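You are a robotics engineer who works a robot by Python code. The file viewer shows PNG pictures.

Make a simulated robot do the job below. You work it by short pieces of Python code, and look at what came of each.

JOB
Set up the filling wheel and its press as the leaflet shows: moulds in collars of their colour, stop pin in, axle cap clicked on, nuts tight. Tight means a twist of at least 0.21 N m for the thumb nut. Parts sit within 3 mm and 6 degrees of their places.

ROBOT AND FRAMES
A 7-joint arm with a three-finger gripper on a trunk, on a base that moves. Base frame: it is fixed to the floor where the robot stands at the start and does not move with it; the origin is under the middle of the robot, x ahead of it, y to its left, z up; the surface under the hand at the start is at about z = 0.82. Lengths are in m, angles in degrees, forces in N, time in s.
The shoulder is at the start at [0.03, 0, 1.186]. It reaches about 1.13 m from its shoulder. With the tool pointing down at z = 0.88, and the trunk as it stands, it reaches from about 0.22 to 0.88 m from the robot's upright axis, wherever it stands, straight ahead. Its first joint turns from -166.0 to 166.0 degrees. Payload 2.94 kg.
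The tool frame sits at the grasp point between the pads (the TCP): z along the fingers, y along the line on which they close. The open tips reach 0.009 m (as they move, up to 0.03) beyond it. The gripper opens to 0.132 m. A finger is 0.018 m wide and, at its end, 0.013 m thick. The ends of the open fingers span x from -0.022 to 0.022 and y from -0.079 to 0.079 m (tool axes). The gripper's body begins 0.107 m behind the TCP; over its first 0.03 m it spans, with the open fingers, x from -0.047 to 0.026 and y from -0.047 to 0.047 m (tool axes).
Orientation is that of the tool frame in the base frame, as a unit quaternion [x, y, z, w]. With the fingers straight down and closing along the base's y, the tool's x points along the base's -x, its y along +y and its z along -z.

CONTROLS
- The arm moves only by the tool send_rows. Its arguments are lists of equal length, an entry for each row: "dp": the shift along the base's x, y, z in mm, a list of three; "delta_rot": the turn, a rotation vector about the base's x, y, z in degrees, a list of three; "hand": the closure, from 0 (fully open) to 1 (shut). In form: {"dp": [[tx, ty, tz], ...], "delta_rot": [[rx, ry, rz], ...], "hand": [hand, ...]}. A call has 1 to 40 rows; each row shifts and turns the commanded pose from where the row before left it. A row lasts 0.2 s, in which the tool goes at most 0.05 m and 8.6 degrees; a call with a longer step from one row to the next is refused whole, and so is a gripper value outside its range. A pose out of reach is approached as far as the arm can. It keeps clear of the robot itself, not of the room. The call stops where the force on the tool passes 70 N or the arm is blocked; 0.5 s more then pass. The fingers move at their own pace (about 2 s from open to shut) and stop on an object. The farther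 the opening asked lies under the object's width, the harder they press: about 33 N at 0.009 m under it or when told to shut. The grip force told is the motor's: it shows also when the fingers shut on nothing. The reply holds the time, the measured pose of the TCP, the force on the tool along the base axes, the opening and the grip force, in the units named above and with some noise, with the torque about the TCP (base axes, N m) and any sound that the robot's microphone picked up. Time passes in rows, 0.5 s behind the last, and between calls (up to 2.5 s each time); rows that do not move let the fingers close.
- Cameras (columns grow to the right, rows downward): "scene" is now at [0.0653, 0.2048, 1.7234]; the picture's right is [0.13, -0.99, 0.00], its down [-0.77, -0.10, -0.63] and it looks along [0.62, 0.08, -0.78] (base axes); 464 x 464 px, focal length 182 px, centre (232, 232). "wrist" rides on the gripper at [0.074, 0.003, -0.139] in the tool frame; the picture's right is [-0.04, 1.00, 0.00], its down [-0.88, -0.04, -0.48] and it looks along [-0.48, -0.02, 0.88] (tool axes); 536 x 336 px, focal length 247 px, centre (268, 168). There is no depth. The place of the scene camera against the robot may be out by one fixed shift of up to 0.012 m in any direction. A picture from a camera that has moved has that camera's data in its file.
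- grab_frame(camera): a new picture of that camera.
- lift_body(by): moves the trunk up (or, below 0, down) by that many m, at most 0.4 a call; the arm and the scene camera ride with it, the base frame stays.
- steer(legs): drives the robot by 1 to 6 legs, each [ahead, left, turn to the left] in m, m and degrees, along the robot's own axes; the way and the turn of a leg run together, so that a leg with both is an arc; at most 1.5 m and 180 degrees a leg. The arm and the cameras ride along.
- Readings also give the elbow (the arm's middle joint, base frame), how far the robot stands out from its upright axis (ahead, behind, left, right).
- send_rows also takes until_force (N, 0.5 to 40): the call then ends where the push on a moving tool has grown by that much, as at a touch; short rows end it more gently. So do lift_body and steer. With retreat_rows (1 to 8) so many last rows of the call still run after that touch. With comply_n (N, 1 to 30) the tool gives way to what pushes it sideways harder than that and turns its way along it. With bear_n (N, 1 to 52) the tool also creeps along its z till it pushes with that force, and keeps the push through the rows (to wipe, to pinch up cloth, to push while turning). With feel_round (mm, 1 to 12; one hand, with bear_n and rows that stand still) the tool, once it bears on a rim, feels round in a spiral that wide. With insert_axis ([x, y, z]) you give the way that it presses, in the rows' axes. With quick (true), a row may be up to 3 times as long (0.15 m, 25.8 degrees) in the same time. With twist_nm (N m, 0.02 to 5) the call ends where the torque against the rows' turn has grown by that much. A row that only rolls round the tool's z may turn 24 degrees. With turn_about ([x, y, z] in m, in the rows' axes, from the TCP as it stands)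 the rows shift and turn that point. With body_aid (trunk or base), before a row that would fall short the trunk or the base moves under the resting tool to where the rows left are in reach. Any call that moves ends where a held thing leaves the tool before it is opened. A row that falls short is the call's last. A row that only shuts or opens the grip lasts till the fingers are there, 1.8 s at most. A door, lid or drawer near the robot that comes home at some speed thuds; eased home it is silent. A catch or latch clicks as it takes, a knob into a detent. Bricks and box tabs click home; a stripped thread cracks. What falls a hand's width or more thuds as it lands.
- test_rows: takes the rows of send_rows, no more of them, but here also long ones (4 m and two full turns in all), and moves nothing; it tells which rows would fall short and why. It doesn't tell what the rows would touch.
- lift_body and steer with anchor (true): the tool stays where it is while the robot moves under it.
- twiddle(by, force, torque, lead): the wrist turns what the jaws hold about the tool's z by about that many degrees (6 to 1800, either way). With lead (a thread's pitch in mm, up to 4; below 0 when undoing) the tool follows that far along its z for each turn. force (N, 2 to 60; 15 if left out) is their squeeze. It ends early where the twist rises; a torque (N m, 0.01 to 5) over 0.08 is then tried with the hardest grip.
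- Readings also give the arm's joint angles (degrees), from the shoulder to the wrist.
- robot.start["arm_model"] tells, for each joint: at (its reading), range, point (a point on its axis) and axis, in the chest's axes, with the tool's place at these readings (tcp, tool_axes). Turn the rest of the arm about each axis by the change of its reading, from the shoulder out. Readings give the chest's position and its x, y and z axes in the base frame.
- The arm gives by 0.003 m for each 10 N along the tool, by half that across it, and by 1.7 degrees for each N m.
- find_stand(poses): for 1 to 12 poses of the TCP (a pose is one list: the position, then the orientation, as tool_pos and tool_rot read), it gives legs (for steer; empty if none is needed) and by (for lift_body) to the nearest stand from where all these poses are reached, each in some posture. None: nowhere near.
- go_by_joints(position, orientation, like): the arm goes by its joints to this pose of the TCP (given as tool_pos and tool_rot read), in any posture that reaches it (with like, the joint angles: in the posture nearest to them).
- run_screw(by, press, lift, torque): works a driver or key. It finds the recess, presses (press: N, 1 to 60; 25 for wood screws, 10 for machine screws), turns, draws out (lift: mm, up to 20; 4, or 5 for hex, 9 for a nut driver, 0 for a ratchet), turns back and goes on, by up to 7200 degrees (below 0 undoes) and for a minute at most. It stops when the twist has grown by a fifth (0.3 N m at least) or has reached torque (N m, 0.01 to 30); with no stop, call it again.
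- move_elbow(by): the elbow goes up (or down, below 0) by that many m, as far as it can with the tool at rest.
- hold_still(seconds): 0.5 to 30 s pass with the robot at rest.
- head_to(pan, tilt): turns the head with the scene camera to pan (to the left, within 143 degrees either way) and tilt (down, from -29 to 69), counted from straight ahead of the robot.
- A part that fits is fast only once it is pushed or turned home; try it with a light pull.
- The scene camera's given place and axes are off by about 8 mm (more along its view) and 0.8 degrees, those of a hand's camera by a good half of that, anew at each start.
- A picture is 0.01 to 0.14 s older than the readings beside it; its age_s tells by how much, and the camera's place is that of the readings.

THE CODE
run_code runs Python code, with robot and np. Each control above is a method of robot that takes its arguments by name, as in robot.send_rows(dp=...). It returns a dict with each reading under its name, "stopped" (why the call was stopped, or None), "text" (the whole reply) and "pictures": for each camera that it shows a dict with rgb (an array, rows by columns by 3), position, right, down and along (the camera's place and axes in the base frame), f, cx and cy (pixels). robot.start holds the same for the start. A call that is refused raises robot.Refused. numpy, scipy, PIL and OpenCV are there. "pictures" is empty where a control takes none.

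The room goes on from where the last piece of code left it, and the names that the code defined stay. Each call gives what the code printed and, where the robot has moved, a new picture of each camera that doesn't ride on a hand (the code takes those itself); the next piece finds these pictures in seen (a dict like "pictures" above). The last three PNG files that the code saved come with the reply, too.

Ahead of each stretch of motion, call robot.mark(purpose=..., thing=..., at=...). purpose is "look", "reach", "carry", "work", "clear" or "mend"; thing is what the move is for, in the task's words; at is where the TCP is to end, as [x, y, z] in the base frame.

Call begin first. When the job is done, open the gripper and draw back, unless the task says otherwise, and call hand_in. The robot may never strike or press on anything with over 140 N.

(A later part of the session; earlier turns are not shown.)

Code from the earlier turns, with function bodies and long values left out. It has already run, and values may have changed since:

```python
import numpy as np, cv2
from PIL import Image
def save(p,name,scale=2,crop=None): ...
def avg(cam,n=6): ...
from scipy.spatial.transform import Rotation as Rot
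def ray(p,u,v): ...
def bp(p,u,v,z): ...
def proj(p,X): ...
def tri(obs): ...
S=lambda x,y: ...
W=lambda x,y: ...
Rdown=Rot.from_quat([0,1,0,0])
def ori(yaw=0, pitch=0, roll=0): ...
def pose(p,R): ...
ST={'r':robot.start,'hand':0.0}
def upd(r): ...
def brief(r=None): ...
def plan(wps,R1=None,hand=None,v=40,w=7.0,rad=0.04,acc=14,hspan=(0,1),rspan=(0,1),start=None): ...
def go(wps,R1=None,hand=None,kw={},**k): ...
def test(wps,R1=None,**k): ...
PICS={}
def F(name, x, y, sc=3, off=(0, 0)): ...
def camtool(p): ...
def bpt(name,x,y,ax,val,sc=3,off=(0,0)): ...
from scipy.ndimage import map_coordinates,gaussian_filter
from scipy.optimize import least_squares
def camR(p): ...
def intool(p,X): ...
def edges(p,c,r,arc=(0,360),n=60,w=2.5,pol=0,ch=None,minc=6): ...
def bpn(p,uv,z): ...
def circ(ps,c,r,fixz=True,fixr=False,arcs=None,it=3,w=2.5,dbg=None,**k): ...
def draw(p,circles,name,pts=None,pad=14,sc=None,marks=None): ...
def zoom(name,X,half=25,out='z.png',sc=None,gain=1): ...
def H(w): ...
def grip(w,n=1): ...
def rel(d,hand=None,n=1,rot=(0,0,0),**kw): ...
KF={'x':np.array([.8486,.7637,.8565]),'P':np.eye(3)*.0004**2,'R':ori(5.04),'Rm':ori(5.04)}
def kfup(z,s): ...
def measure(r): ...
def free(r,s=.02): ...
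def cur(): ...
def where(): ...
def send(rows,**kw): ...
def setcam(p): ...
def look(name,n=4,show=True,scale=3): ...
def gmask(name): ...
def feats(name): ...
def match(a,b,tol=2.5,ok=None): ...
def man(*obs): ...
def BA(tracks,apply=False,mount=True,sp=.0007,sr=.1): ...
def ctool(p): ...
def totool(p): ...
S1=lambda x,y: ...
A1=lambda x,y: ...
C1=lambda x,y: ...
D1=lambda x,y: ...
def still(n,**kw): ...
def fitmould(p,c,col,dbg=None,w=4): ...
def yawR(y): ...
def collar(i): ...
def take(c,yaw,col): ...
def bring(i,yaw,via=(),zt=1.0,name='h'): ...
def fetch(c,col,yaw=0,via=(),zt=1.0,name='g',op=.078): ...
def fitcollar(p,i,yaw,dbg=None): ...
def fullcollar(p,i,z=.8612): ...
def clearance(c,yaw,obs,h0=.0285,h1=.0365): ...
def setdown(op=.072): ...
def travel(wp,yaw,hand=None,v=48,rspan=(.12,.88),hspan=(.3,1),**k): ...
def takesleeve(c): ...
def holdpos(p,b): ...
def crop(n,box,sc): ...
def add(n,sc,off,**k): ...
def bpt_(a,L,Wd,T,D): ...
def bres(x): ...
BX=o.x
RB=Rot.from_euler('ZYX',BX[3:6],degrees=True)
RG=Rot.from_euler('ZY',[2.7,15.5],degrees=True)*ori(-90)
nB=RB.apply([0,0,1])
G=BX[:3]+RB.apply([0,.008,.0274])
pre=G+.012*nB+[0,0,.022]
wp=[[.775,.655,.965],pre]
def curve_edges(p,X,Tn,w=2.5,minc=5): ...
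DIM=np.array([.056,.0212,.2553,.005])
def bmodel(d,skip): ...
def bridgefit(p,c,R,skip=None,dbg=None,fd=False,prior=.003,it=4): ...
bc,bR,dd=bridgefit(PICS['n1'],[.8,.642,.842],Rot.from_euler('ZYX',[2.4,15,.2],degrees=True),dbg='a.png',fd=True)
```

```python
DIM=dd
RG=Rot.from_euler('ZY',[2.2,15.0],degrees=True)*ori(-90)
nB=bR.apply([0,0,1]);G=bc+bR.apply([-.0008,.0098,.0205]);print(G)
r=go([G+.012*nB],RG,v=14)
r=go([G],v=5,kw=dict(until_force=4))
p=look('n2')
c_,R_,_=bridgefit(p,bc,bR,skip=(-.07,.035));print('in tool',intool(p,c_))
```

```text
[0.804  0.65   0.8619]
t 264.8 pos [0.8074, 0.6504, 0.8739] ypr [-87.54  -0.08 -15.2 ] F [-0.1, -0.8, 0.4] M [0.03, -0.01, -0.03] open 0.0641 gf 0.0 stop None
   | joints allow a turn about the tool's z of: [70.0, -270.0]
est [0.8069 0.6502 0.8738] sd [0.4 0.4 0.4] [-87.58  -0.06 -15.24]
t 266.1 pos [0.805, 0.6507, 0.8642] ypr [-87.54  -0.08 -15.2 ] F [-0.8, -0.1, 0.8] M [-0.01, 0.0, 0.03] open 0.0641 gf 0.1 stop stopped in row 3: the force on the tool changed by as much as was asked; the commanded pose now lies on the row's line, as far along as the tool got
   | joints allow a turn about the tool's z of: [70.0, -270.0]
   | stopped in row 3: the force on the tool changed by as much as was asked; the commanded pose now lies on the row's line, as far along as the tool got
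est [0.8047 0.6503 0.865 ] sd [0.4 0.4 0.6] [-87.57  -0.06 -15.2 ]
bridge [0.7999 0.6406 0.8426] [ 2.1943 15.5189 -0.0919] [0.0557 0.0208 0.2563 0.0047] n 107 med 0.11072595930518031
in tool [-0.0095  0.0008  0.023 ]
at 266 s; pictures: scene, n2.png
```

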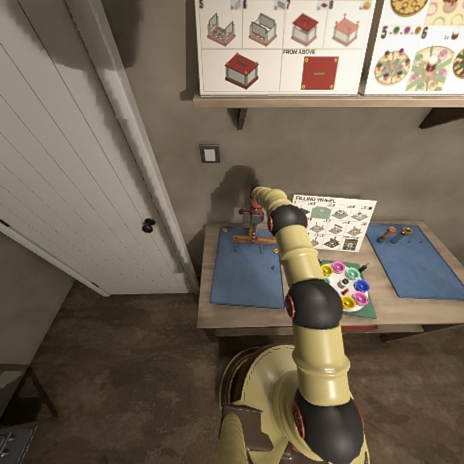

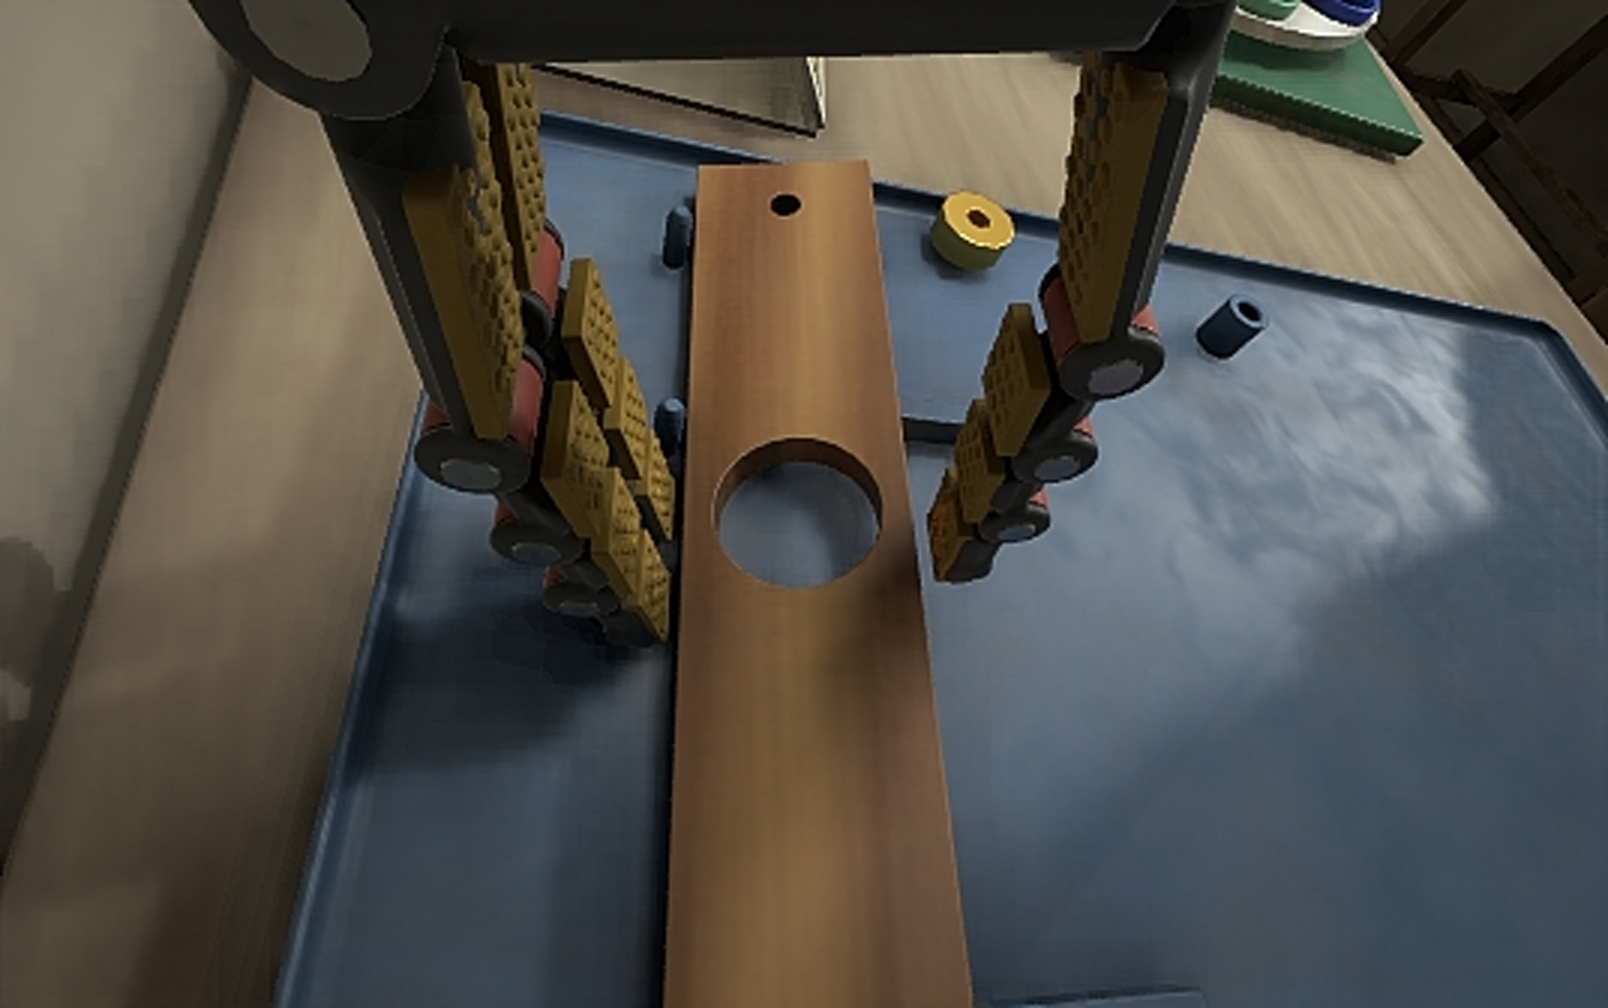

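```python
r=send(dict(dp=[[0,0,0]]*2,delta_rot=[[0,0,0]]*2,hand=[H(.044)]*2))
p=look('n3',show=False)
c_,R_,_=bridgefit(p,bc,bR,skip=(-.07,.035));print('in tool',intool(p,c_))
robot.mark(purpose='carry',thing='bridge',at=[.647,.2145,.94])
x=KF['x']
r=go([[x[0]+.002,x[1],x[2]+.03],[.765,.65,.96]],ori(-88.5),v=22,rspan=(.15,1),rad=.02)
p=look('n4')
Rrel=PICS['n3']['R'].inv()*R_;crel=intool(PICS['n3'],c_)
c4_,R4_,_=bridgefit(p,p['t']+p['R'].apply(crel),p['R']*Rrel,skip=(-.07,.035),dbg='a.png');print('in tool',intool(p,c4_))
```

```text
t 267.4 pos [0.8052, 0.6512, 0.8641] ypr [-87.54  -0.08 -15.2 ] F [0.4, 0.2, -1.3] M [0.0, -0.01, 0.0] open 0.0555 gf 32.7 stop None
   | mean force: [-0.12, -0.11, 0.19]
   | joints allow a turn about the tool's z of: [70.0, -270.0]
est [0.8048 0.6506 0.8648] sd [0.4 0.4 0.4] [-87.59  -0.07 -15.24]
bridge [0.7995 0.6403 0.8426] [ 2.2658 15.6241  0.0246] [0.0557 0.0208 0.2563 0.0047] n 108 med 0.18432969482776707
in tool [-0.01    0.0003  0.0229]
t 269.5 pos [0.7638, 0.6495, 0.9593] ypr [-88.38  -0.32  -0.33] F [0.3, 0.3, -0.5] M [0.02, 0.02, 0.03] open 0.0555 gf 32.4 stop None
   | joints allow a turn about the tool's z of: [70.0, -270.0]
est [0.7642 0.6499 0.9597] sd [0.5 0.5 0.5] [-88.34  -0.36  -0.32]
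bridge [0.7647 0.6397 0.9367] [ 1.5484  0.8003 -0.2387] [0.0557 0.0208 0.2563 0.0047] n 107 med 0.2018181459493037
in tool [-0.01    0.0003  0.023 ]
at 269 s; pictures: scene, n4.png, a.png
```

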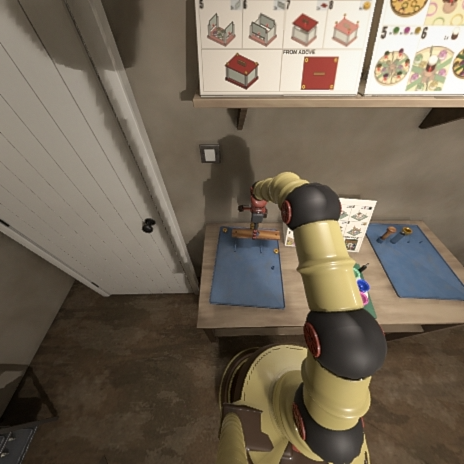

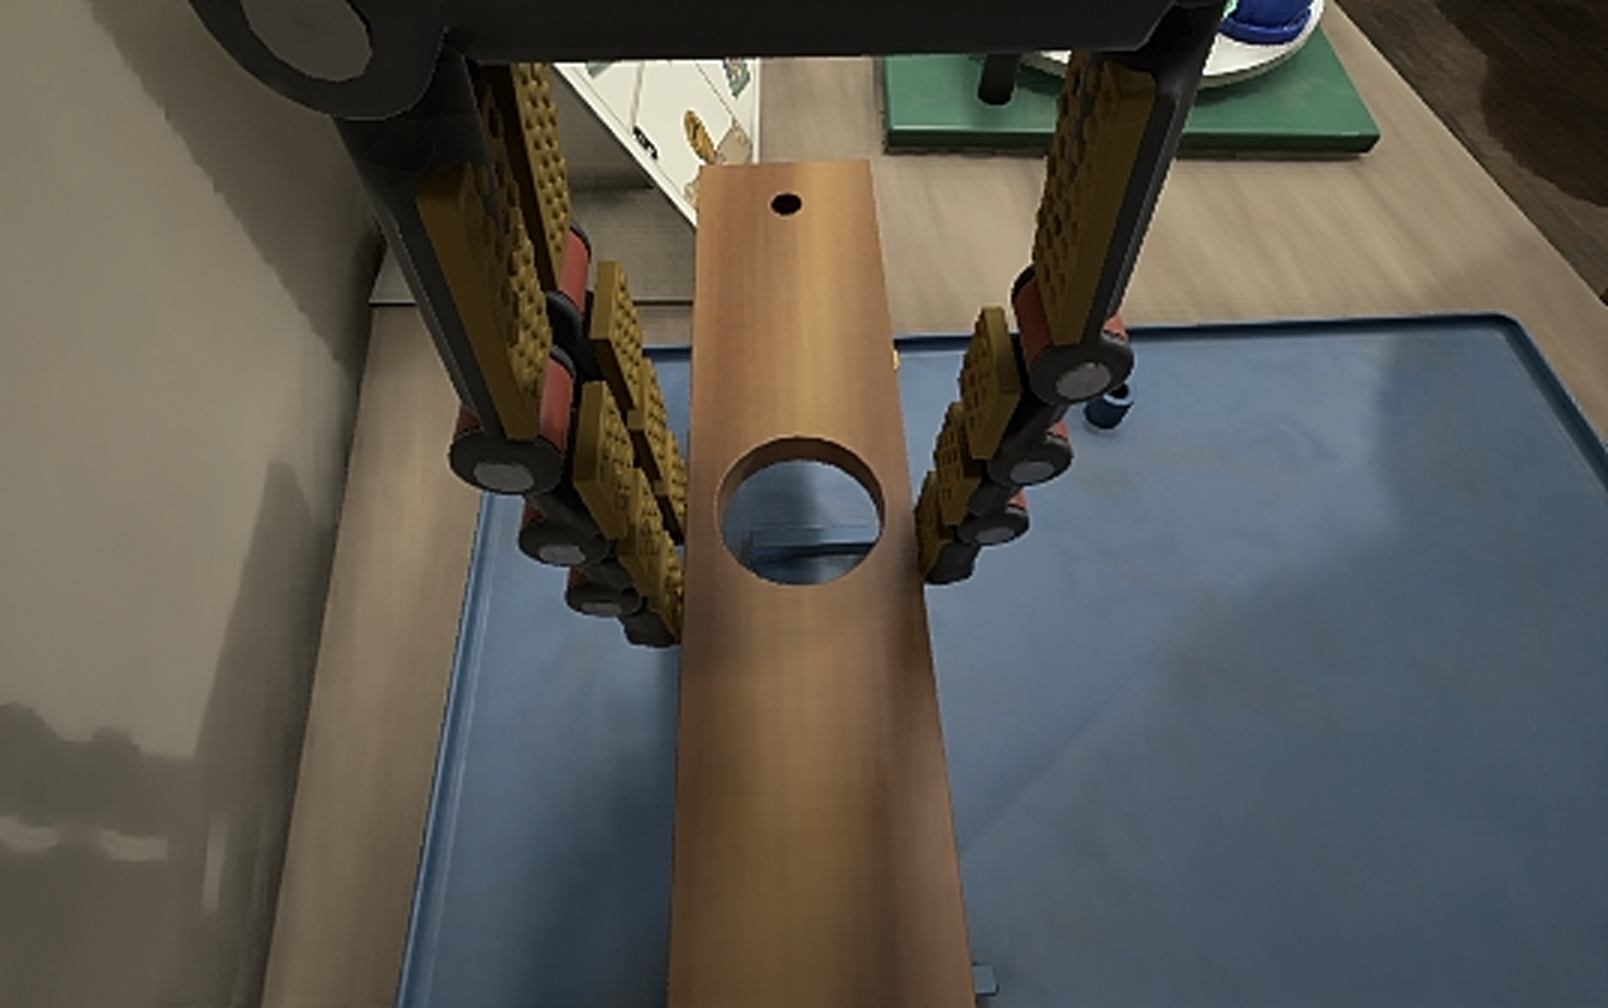

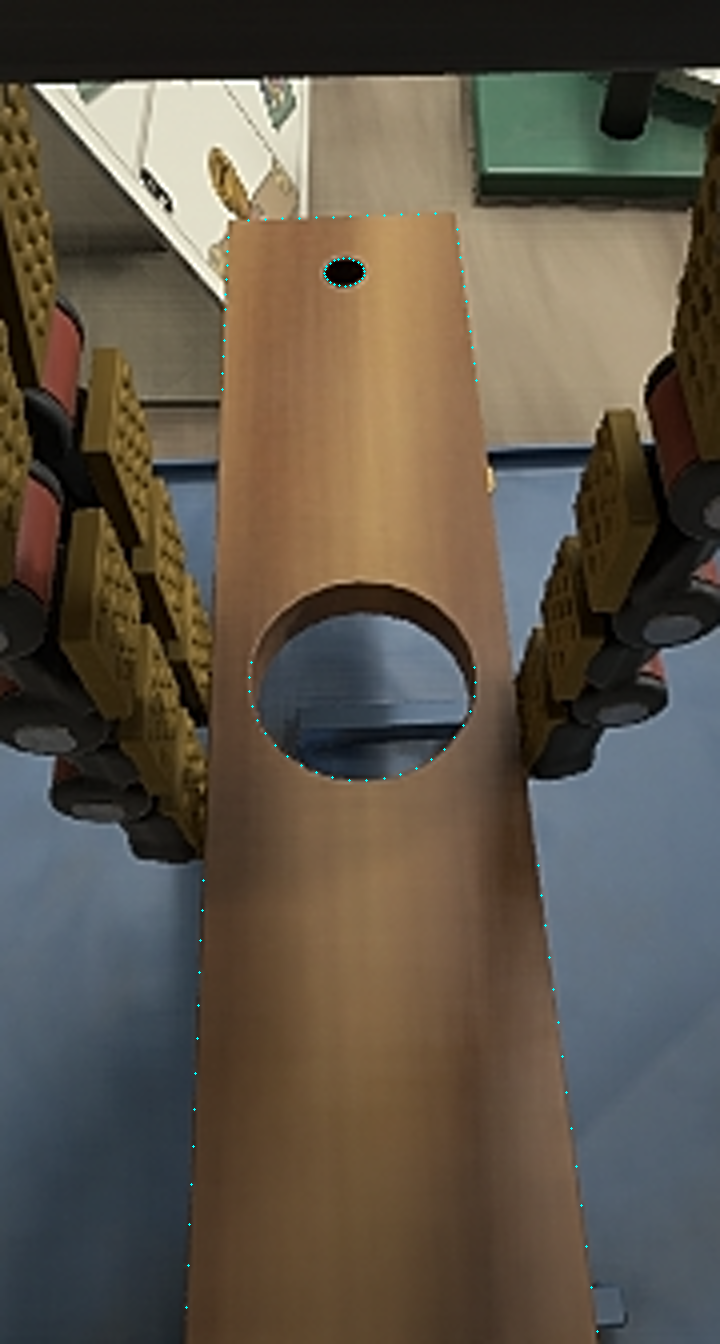

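```python
Rrel=p['R'].inv()*R4_;crel=intool(p,c4_)
r=go([[.71,.58,1.005],[.695,.265,1.0]],ori(-90.8),v=35,rad=.06)
p=look('n5')
```

```text
t 273.4 pos [0.6973, 0.2644, 1.0002] ypr [-90.97  -0.08  -0.24] F [-0.4, 0.4, -0.8] M [0.01, 0.02, 0.0] open 0.0555 gf 33.0 stop None
   | joints allow a turn about the tool's z of: [100.0, -240.0]
est [0.6962 0.2648 1.0001] sd [0.5 0.5 0.5] [-90.9   -0.05  -0.28]
at 273 s; pictures: scene, n5.png
```

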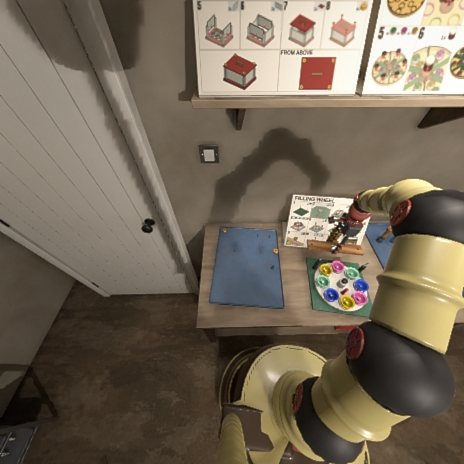

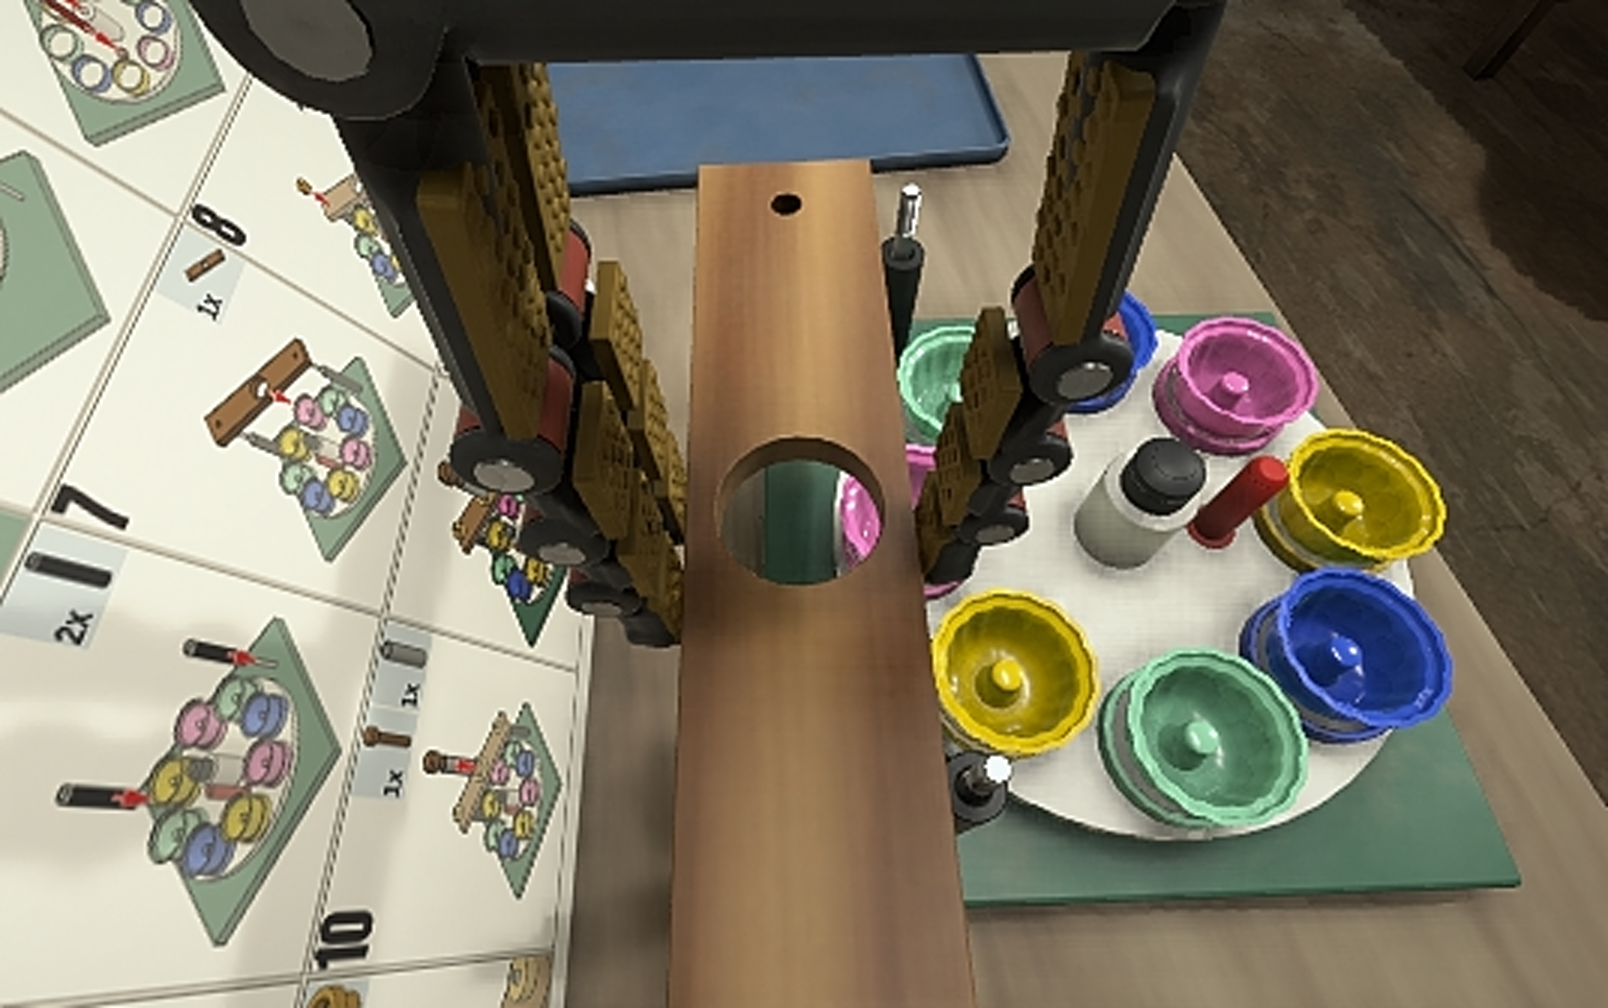

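```python
p=PICS['n5']
Image.fromarray(np.hstack([crop('n5',(290,52,320,92),20),crop('n5',(315,240,345,280),20)])).save('a.png')
c5_,R5_,_=bridgefit(p,p['t']+p['R'].apply(crel),p['R']*Rrel,skip=(-.07,.035));print('in tool',intool(p,c5_))
for z in(.9405,.9415,.9425):
    a=bp(*F('n5',997,768),z);b=bp(*F('n5',911,191),z);print(z,a,b,np.linalg.norm(a-b),np.degrees(np.arctan2(-(a-b)[0],(a-b)[1])))
```

```text
bridge [0.6963 0.2548 0.977 ] [-0.9653  1.3571 -0.0236] [0.0557 0.0208 0.2563 0.0047] n 105 med 0.19991303836105428
in tool [-0.01    0.0003  0.0231]
0.9405 [0.6495 0.3131 0.9405] [0.6437 0.0974 0.9405] 0.21574191532908707 -1.5370467697852266
0.9415 [0.6497 0.3132 0.9415] [0.644  0.0986 0.9415] 0.2146471253104246 -1.537046769785208
0.9425 [0.65   0.3133 0.9425] [0.6443 0.0999 0.9425] 0.21355233529176207 -1.5370467697851893
at 273 s; pictures: a.png
```

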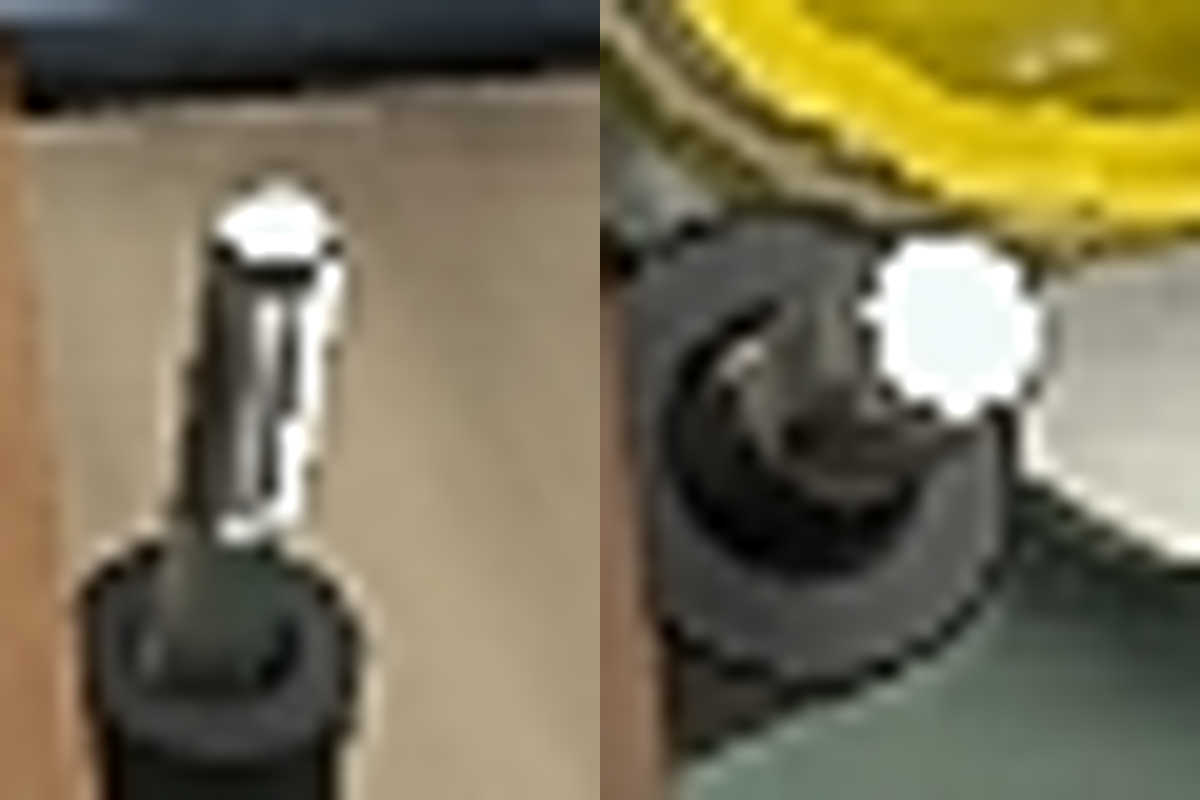

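```python
z=.9400
a=bp(*F('n5',355,322,20,(315,240)),z);b=bp(*F('n5',276,225,20,(290,52)),z);print(a,b,np.linalg.norm(a-b))
yp=np.degrees(np.arctan2(-(a-b)[0],(a-b)[1]));yb=R5_.as_euler('ZYX',degrees=True)[0];print(yp,yb)
ymeas=(KF['Rm']*Rdown.inv()).as_euler('ZYX',degrees=True);ycmd=(KF['R']*Rdown.inv()).as_euler('ZYX',degrees=True);print(ymeas,ycmd)
Rt=ori(ycmd[0]+yp-yb)
mid=(a+b)/2
t=mid-Rt.apply(intool(p,c5_)+[0,0,.011]);print(t)
r=go([[t[0],t[1],.998],[t[0],t[1],.981]],Rt,v=20,rad=.01)
p=look('n6')
```

```text
[0.649  0.3131 0.94  ] [0.6433 0.0961 0.94  ] 0.21709090936745426
-1.5170746812316378 -0.9652824299448491
[-90.9032  -0.0532  -0.2801] [-90.8   0.    0. ]
[0.6461 0.2146 0.9741]
t 275.1 pos [0.6468, 0.2146, 0.9818] ypr [-91.13  -0.32   0.  ] F [-0.4, 0.4, -0.5] M [-0.01, 0.01, 0.05] open 0.0555 gf 33.1 stop None
   | joints allow a turn about the tool's z of: [100.0, -230.0]
est [0.6462 0.2146 0.9818] sd [0.5 0.5 0.5] [-91.17  -0.39  -0.02]
at 275 s; pictures: scene, n6.png
```

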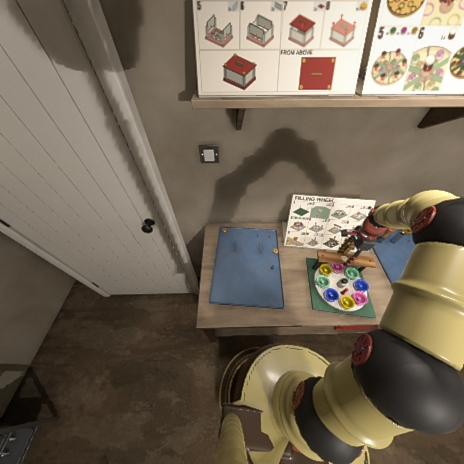

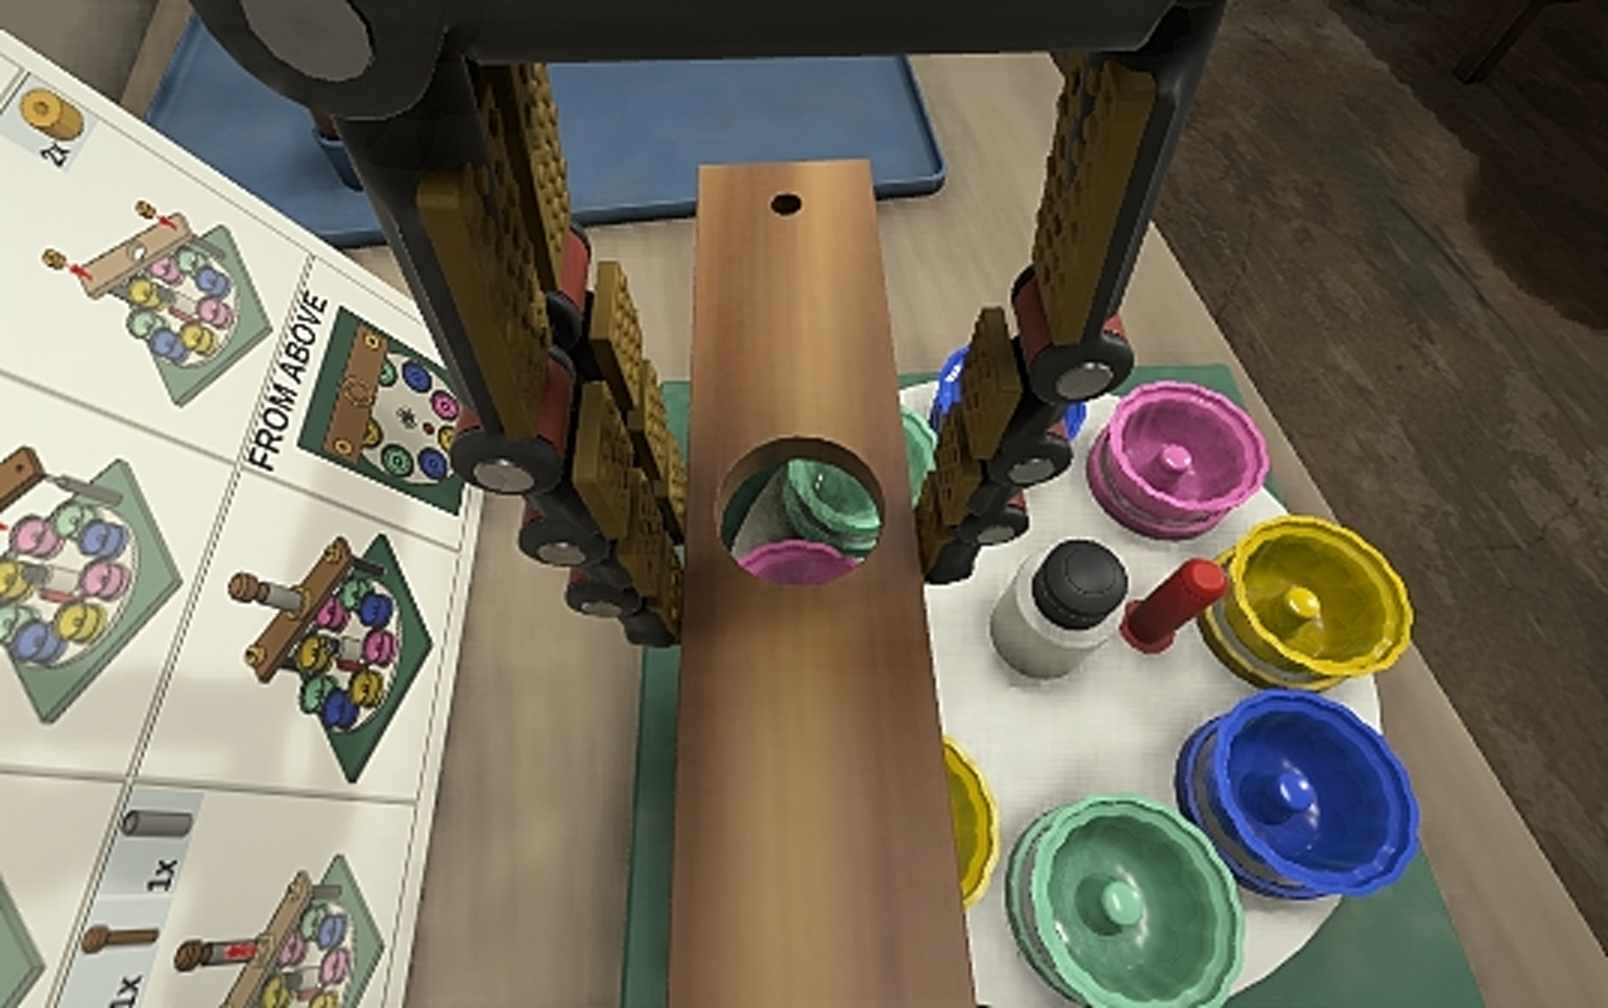

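```python
_gm=gmask
def gmask(name):
    m=_gm(name)
    if name in('n5','n6','n7'):
        f=m[::-1,::-1].copy();cv2.fillPoly(f,[(np.array([(680,150),(885,150),(990,1008),(655,1008)])/3).astype(np.int32)],0);m=f[::-1,::-1].copy()
    return m
T2=[]
for a_,b_ in [('n5','n6'),('n5','h0'),('n6','h0'),('n5','m1'),('n6','m1'),('n5','k2'),('n6','k2')]:
    m=match(a_,b_,tol=2.0);print(a_,b_,len(m));T2+=m[::max(1,len(m)//35)]
# tracks seen in three views tie the scale
T3=[]
k5_,d5=feats('n5')
from collections import defaultdict
D=defaultdict(list)
for o_ in('n6','h0','m1','k2'):
    for X,ob in match('n5',o_,tol=2.0): D[(round(ob[0][1],2),round(ob[0][2],2))].append((X,ob))
for k,v in D.items():
    names_=[o[1][1][0] for o in v]
    if len(set(names_))>=2 and 'n6' in names_:
        ob=[v[0][1][0]]+list({o[1][1][0]:o[1][1] for o in v}.values());T3.append((v[0][0],ob))
print(len(T3))
out=BA(T3[:60]+T2[:60],mount=False,sr=.15)
d=out[2]
def corr(p,dd): return p['t']+dd[:3],Rot.from_rotvec(dd[3:])*p['R']
t5,R5=corr(PICS['n5'],d['n5']);t6,R6=corr(PICS['n6'],d['n6'])
for nm,P_,hy in(('L',a,.10825),('R',b,-.10825)):
    Pw=t5+R5.apply(intool(PICS['n5'],P_))
    Hw=t6+R6.apply(intool(PICS['n5'],c5_+R5_.apply([0,hy,-.011])))
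    print(nm,'post-hole',Pw-Hw)
```

```text
n5 n6 142
n5 h0 53
n6 h0 309
n5 m1 47
n6 m1 216
n5 k2 79
n6 k2 75
26
mount rot deg [ 0. -0. -0.] [0.0006 0.0006 0.0006] t [ 0. -0.  0.] [0. 0. 0.] df -6.966569451208904e-05 med 0.07288907290210378
h0 [-0.3 -0.4  0.4] [-0.02  0.05 -0.08]
k2 [ 0.4 -0.6  0.5] [-0.12 -0.12 -0.05]
m1 [ 0.1  0.2 -0.4] [0.02 0.   0.03]
n5 [-0.4 -0.3 -0.4] [0.   0.04 0.14]
n6 [ 0.1  1.2 -0.1] [0.08 0.01 0.01]
L post-hole [ 0.     -0.0011 -0.0075]
R post-hole [-0.0006 -0.0017 -0.0085]
at 275 s; pictures: none, as the robot has not moved
```

```python
r=send(dict(dp=[[-.3,-1.3,-2]],delta_rot=[[0,0,-.15]],hand=[ST['hand']]))
x=KF['x']
r=go([[x[0],x[1],.937]],v=4,kw=dict(until_force=3.5))
p=look('n7')
```

```text
t 275.7 pos [0.6465, 0.2135, 0.9792] ypr [-91.13  -0.32   0.  ] F [-0.7, 0.1, -1.7] M [-0.02, 0.03, -0.03] open 0.0555 gf 33.0 stop None
   | joints allow a turn about the tool's z of: [100.0, -230.0]
est [0.6461 0.2134 0.9798] sd [0.4 0.4 0.4] [-91.19  -0.32   0.01]
t 276.9 pos [0.6457, 0.2131, 0.9728] ypr [-91.3   -0.32   0.  ] F [0.4, 1.1, -1.0] M [0.08, -0.07, -0.02] open 0.0555 gf 33.2 stop stopped in row 4: the force on the tool changed by as much as was asked; the commanded pose now lies on the row's line, as far along as the tool got
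   | joints allow a turn about the tool's z of: [100.0, -230.0]
   | stopped in row 4: the force on the tool changed by as much as was asked; the commanded pose now lies on the row's line, as far along as the tool got
est [0.6459 0.2135 0.9733] sd [0.4 0.4 0.6] [-91.33  -0.26  -0.  ]
at 277 s; pictures: scene, n7.png
```

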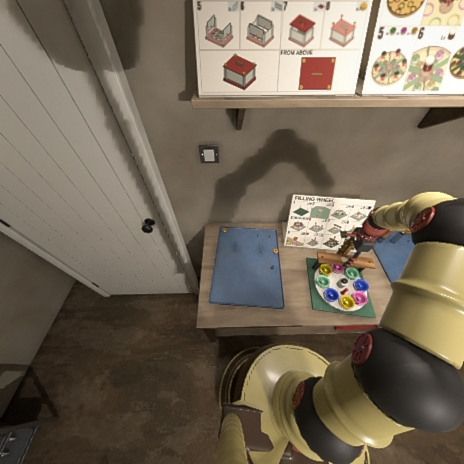

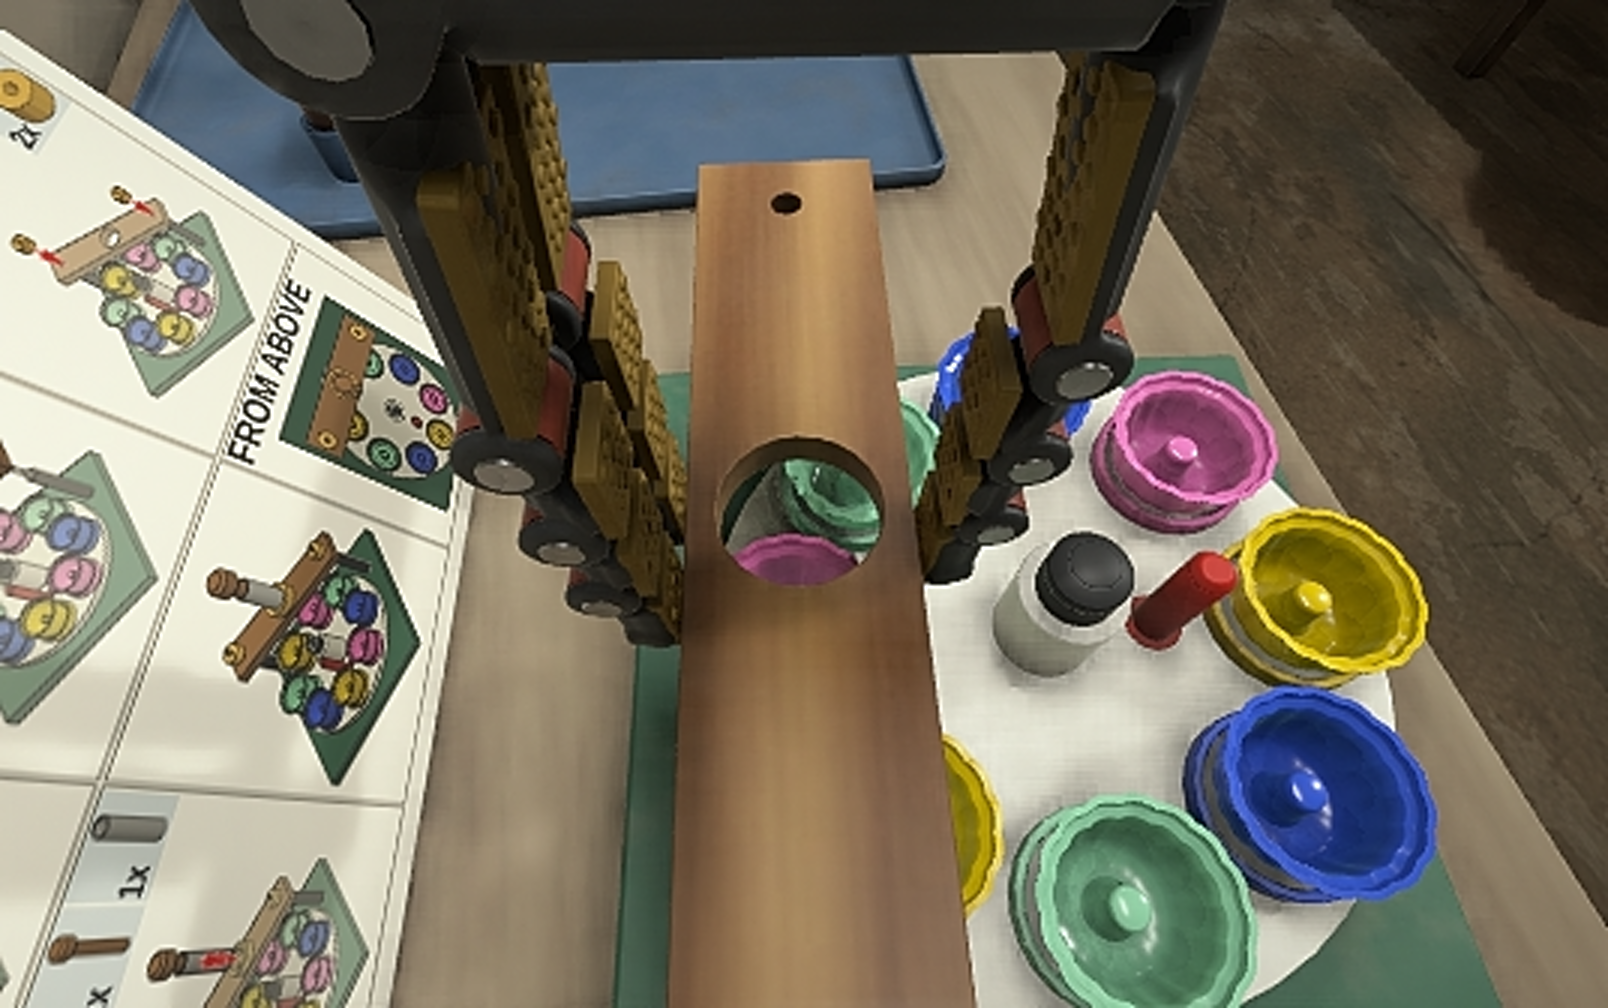

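```python
r=send(dict(dp=[[0,0,-1.0]]+[[0,0,0]]*7,delta_rot=[[0,0,0]]*8,hand=[ST['hand']]*8))
p=look('n8',show=False)
c8,R8,_=bridgefit(p,p['t']+p['R'].apply(crel),p['R']*Rrel,skip=(-.07,.035));print('in tool',intool(p,c8),(p['R'].inv()*R8*Rrel.inv()).as_rotvec(degrees=True))
```

```text
t 278.5 pos [0.6452, 0.2133, 0.972] ypr [-91.3   -0.32   0.  ] F [-0.6, 0.4, -2.0] M [0.01, -0.04, -0.01] open 0.0555 gf 33.1 stop None
   | mean force: [0.25, 0.55, -1.24]
   | joints allow a turn about the tool's z of: [100.0, -230.0]
est [0.6457 0.2136 0.9722] sd [0.4 0.4 0.5] [-91.22  -0.3   -0.05]
bridge [0.6458 0.2033 0.9487] [-1.3224  0.6737 -0.5155] [0.0557 0.0208 0.2563 0.0047] n 108 med 0.16890134450477295
in tool [-0.0102  0.0003  0.0235] [ 0.1462 -0.3374 -0.0147]
at 279 s; pictures: scene
```

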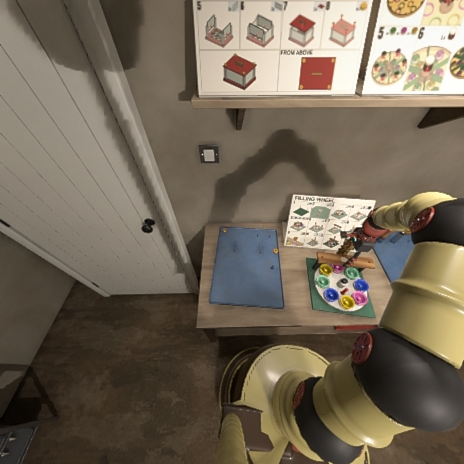

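```python
import inspect
print(KF['x'], ST)
p=look('b10')
```

```text
[0.6457 0.2136 0.9722] {'r': {'stopped': None, 'text': "clock: 278.5\ntool_pos: [0.6452, 0.2133, 0.972]\ntool_rot: [0.715, 0.699, -0.002, 0.002]\nft_force: [-0.6, 0.4, -2.0]\nmean force: [0.25, 0.55, -1.24]\nmoment: [0.01, -0.04, -0.01]\nopening: 0.0555\ngrip_force: 33.1\njoint angles: [27.4, 21.0, 31.2, 81.5, -0.2, 45.9, 64.2]\nelbow: [0.3478, 0.3657, 1.5009]\njoints allow a turn about the tool's z of: [100.0, -230.0]\ntrunk travel left (down, up): [-0.25, 0.29]\nrobot x, y, heading: [0.0687, 0.4949, -0.0]\nstands out: [0.642, 0.298, 0.28, 0.343]\nchest position: [0.0731, 0.4937, 1.1853]\nchest axes: [[1.0, 0.0042, -0.0049], [-0.0042, 1.0, 0.0012], [0.0049, -0.0012, 1.0]]\nhead pan, tilt: [7.5, 50.8]", 'clock': 278.5, 'tool_pos': [0.6452, 0.2133, 0.972], 'tool_rot': [0.715, 0.699, -0.002, 0.002], 'ft_force': [-0.6, 0.4, -2.0], 'mean force': [0.25, 0.55, -1.24], 'moment': [0.01, -0.04, -0.01], 'opening': 0.0555, 'grip_force': 33.1, 'joint angles': [27.4, 21.0, 31.2, 81.5, -0.2, 45.9, 64.2], 'elbow': [0.3478, 0.3657, 1.5009], "joints allow a turn about the tool's z of": [100.0, -230.0], 'trunk travel left (down, up)': [-0.25, 0.29], 'robot x, y, heading': [0.0687, 0.4949, -0.0], 'stands out': [0.642, 0.298, 0.28, 0.343], 'chest position': [0.0731, 0.4937, 1.1853], 'chest axes': [[1.0, 0.0042, -0.0049], [-0.0042, 1.0, 0.0012], [0.0049, -0.0012, 1.0]], 'head pan, tilt': [7.5, 50.8], 'pictures': {}}, 'hand': 0.6664139499620925}
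at 279 s; pictures: b10.png
```

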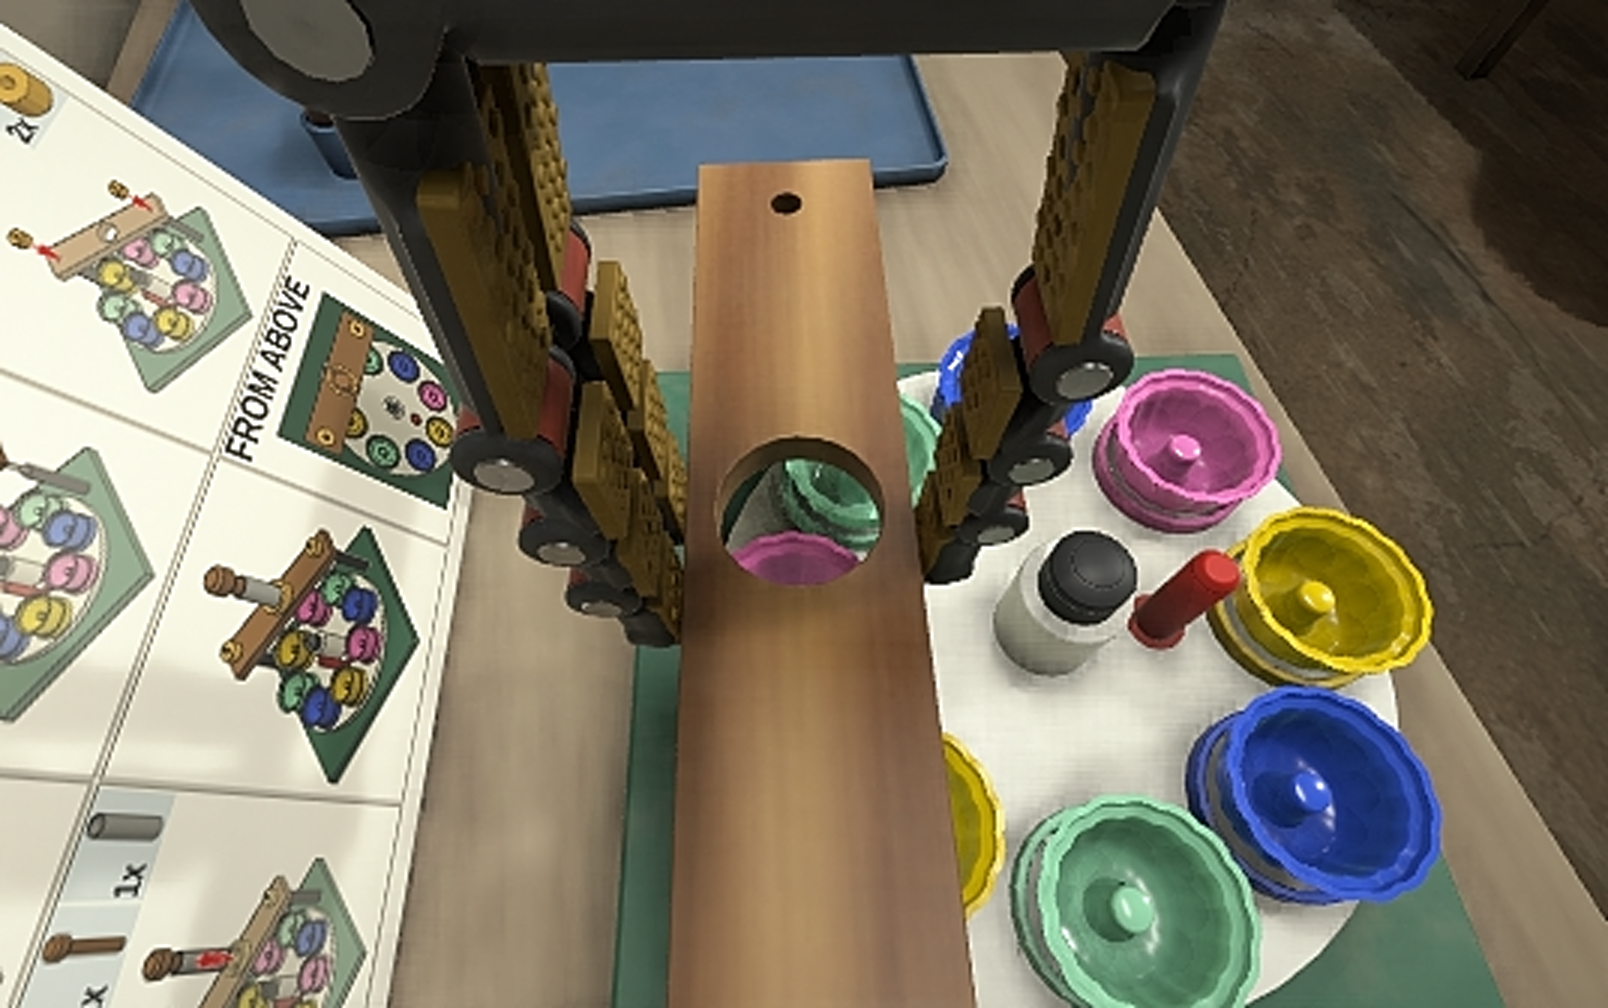

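```python
x=KF['x'].copy()
robot.mark(purpose='carry',thing='bridge',at=[x[0],x[1],.941])
r=go([[x[0],x[1]+.0002,.9405]],v=4,kw=dict(until_force=4))
p=look('b11')
```

```text
t 280.4 pos [0.6462, 0.2117, 0.9552] ypr [-91.13  -0.32   0.  ] F [1.0, 1.0, 0.8] M [0.04, 0.0, 0.05] open 0.0555 gf 32.8 stop stopped in row 7: the force on the tool changed by as much as was asked; the commanded pose now lies on the row's line, as far along as the tool got
   | joints allow a turn about the tool's z of: [100.0, -230.0]
   | stopped in row 7: the force on the tool changed by as much as was asked; the commanded pose now lies on the row's line, as far along as the tool got
est [0.646  0.2131 0.9553] sd [0.4 0.4 0.6] [-91.14  -0.26  -0.04]
at 280 s; pictures: scene, b11.png
```

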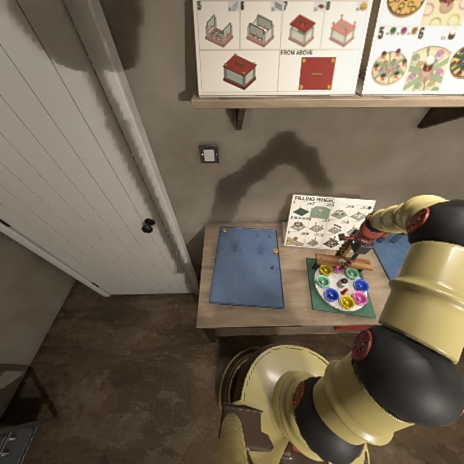

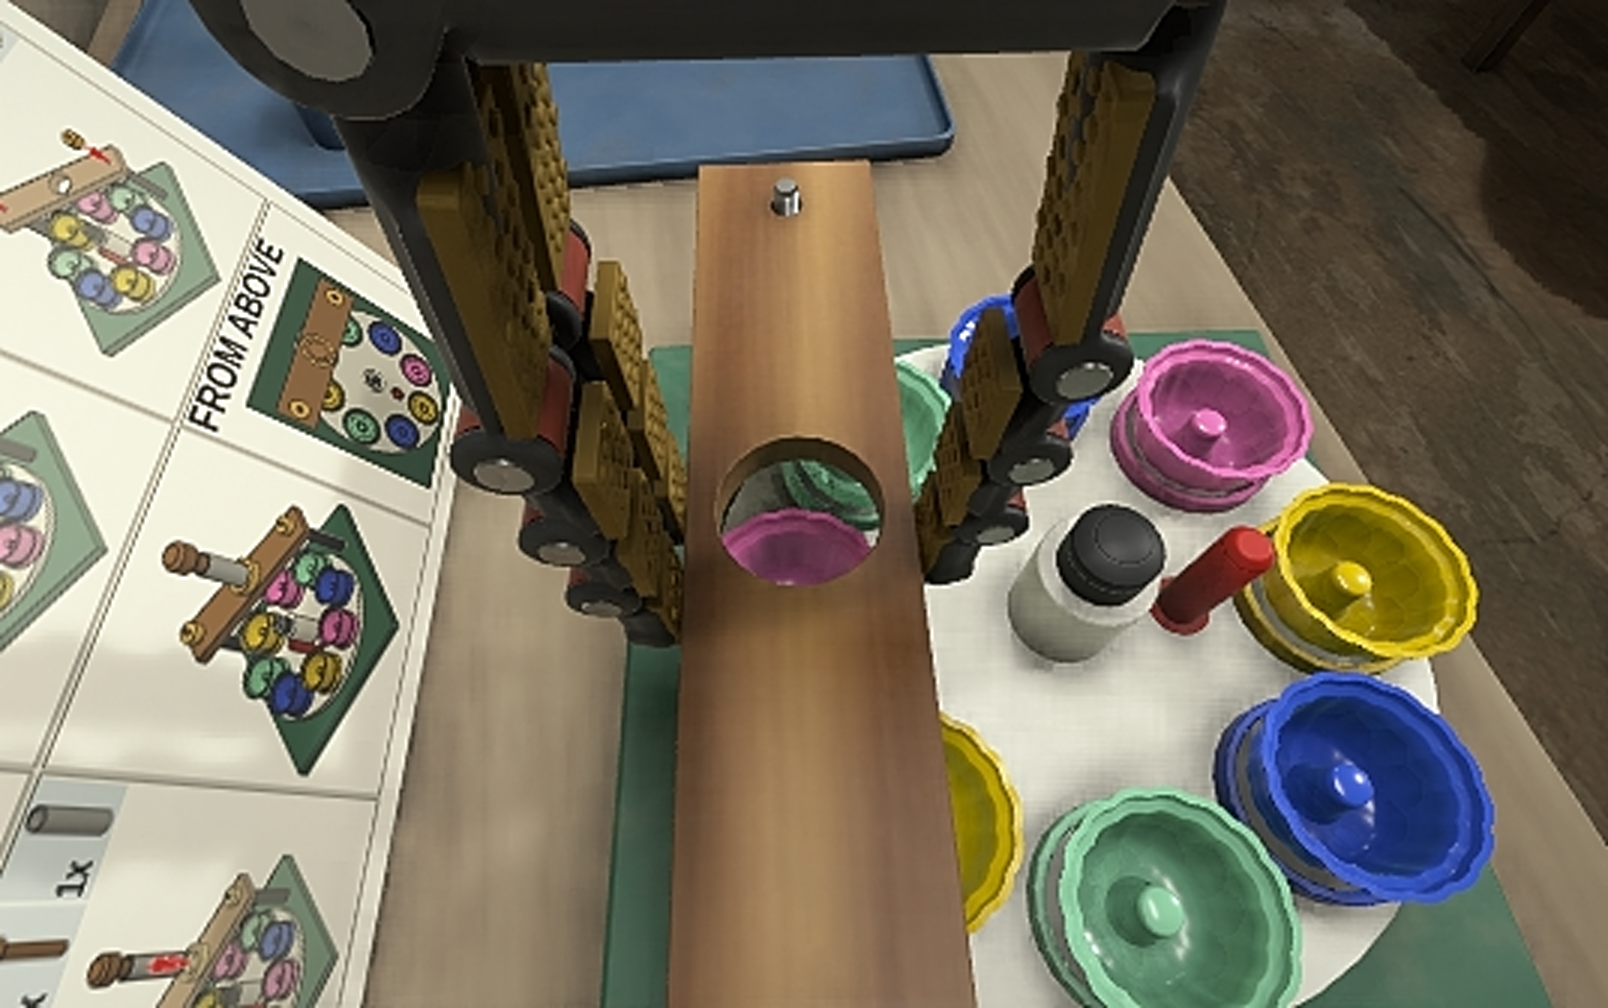

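```python
s=avg('scene')
im=s['rgb'] if isinstance(s,dict) else s
save(im,'s.png',10,(300,235,390,300))
zoom('b11',(787,200),20,'z.png')
```

```text
z.png sc 22 off (242, 46)
at 280 s; pictures: s.png, z.png
```

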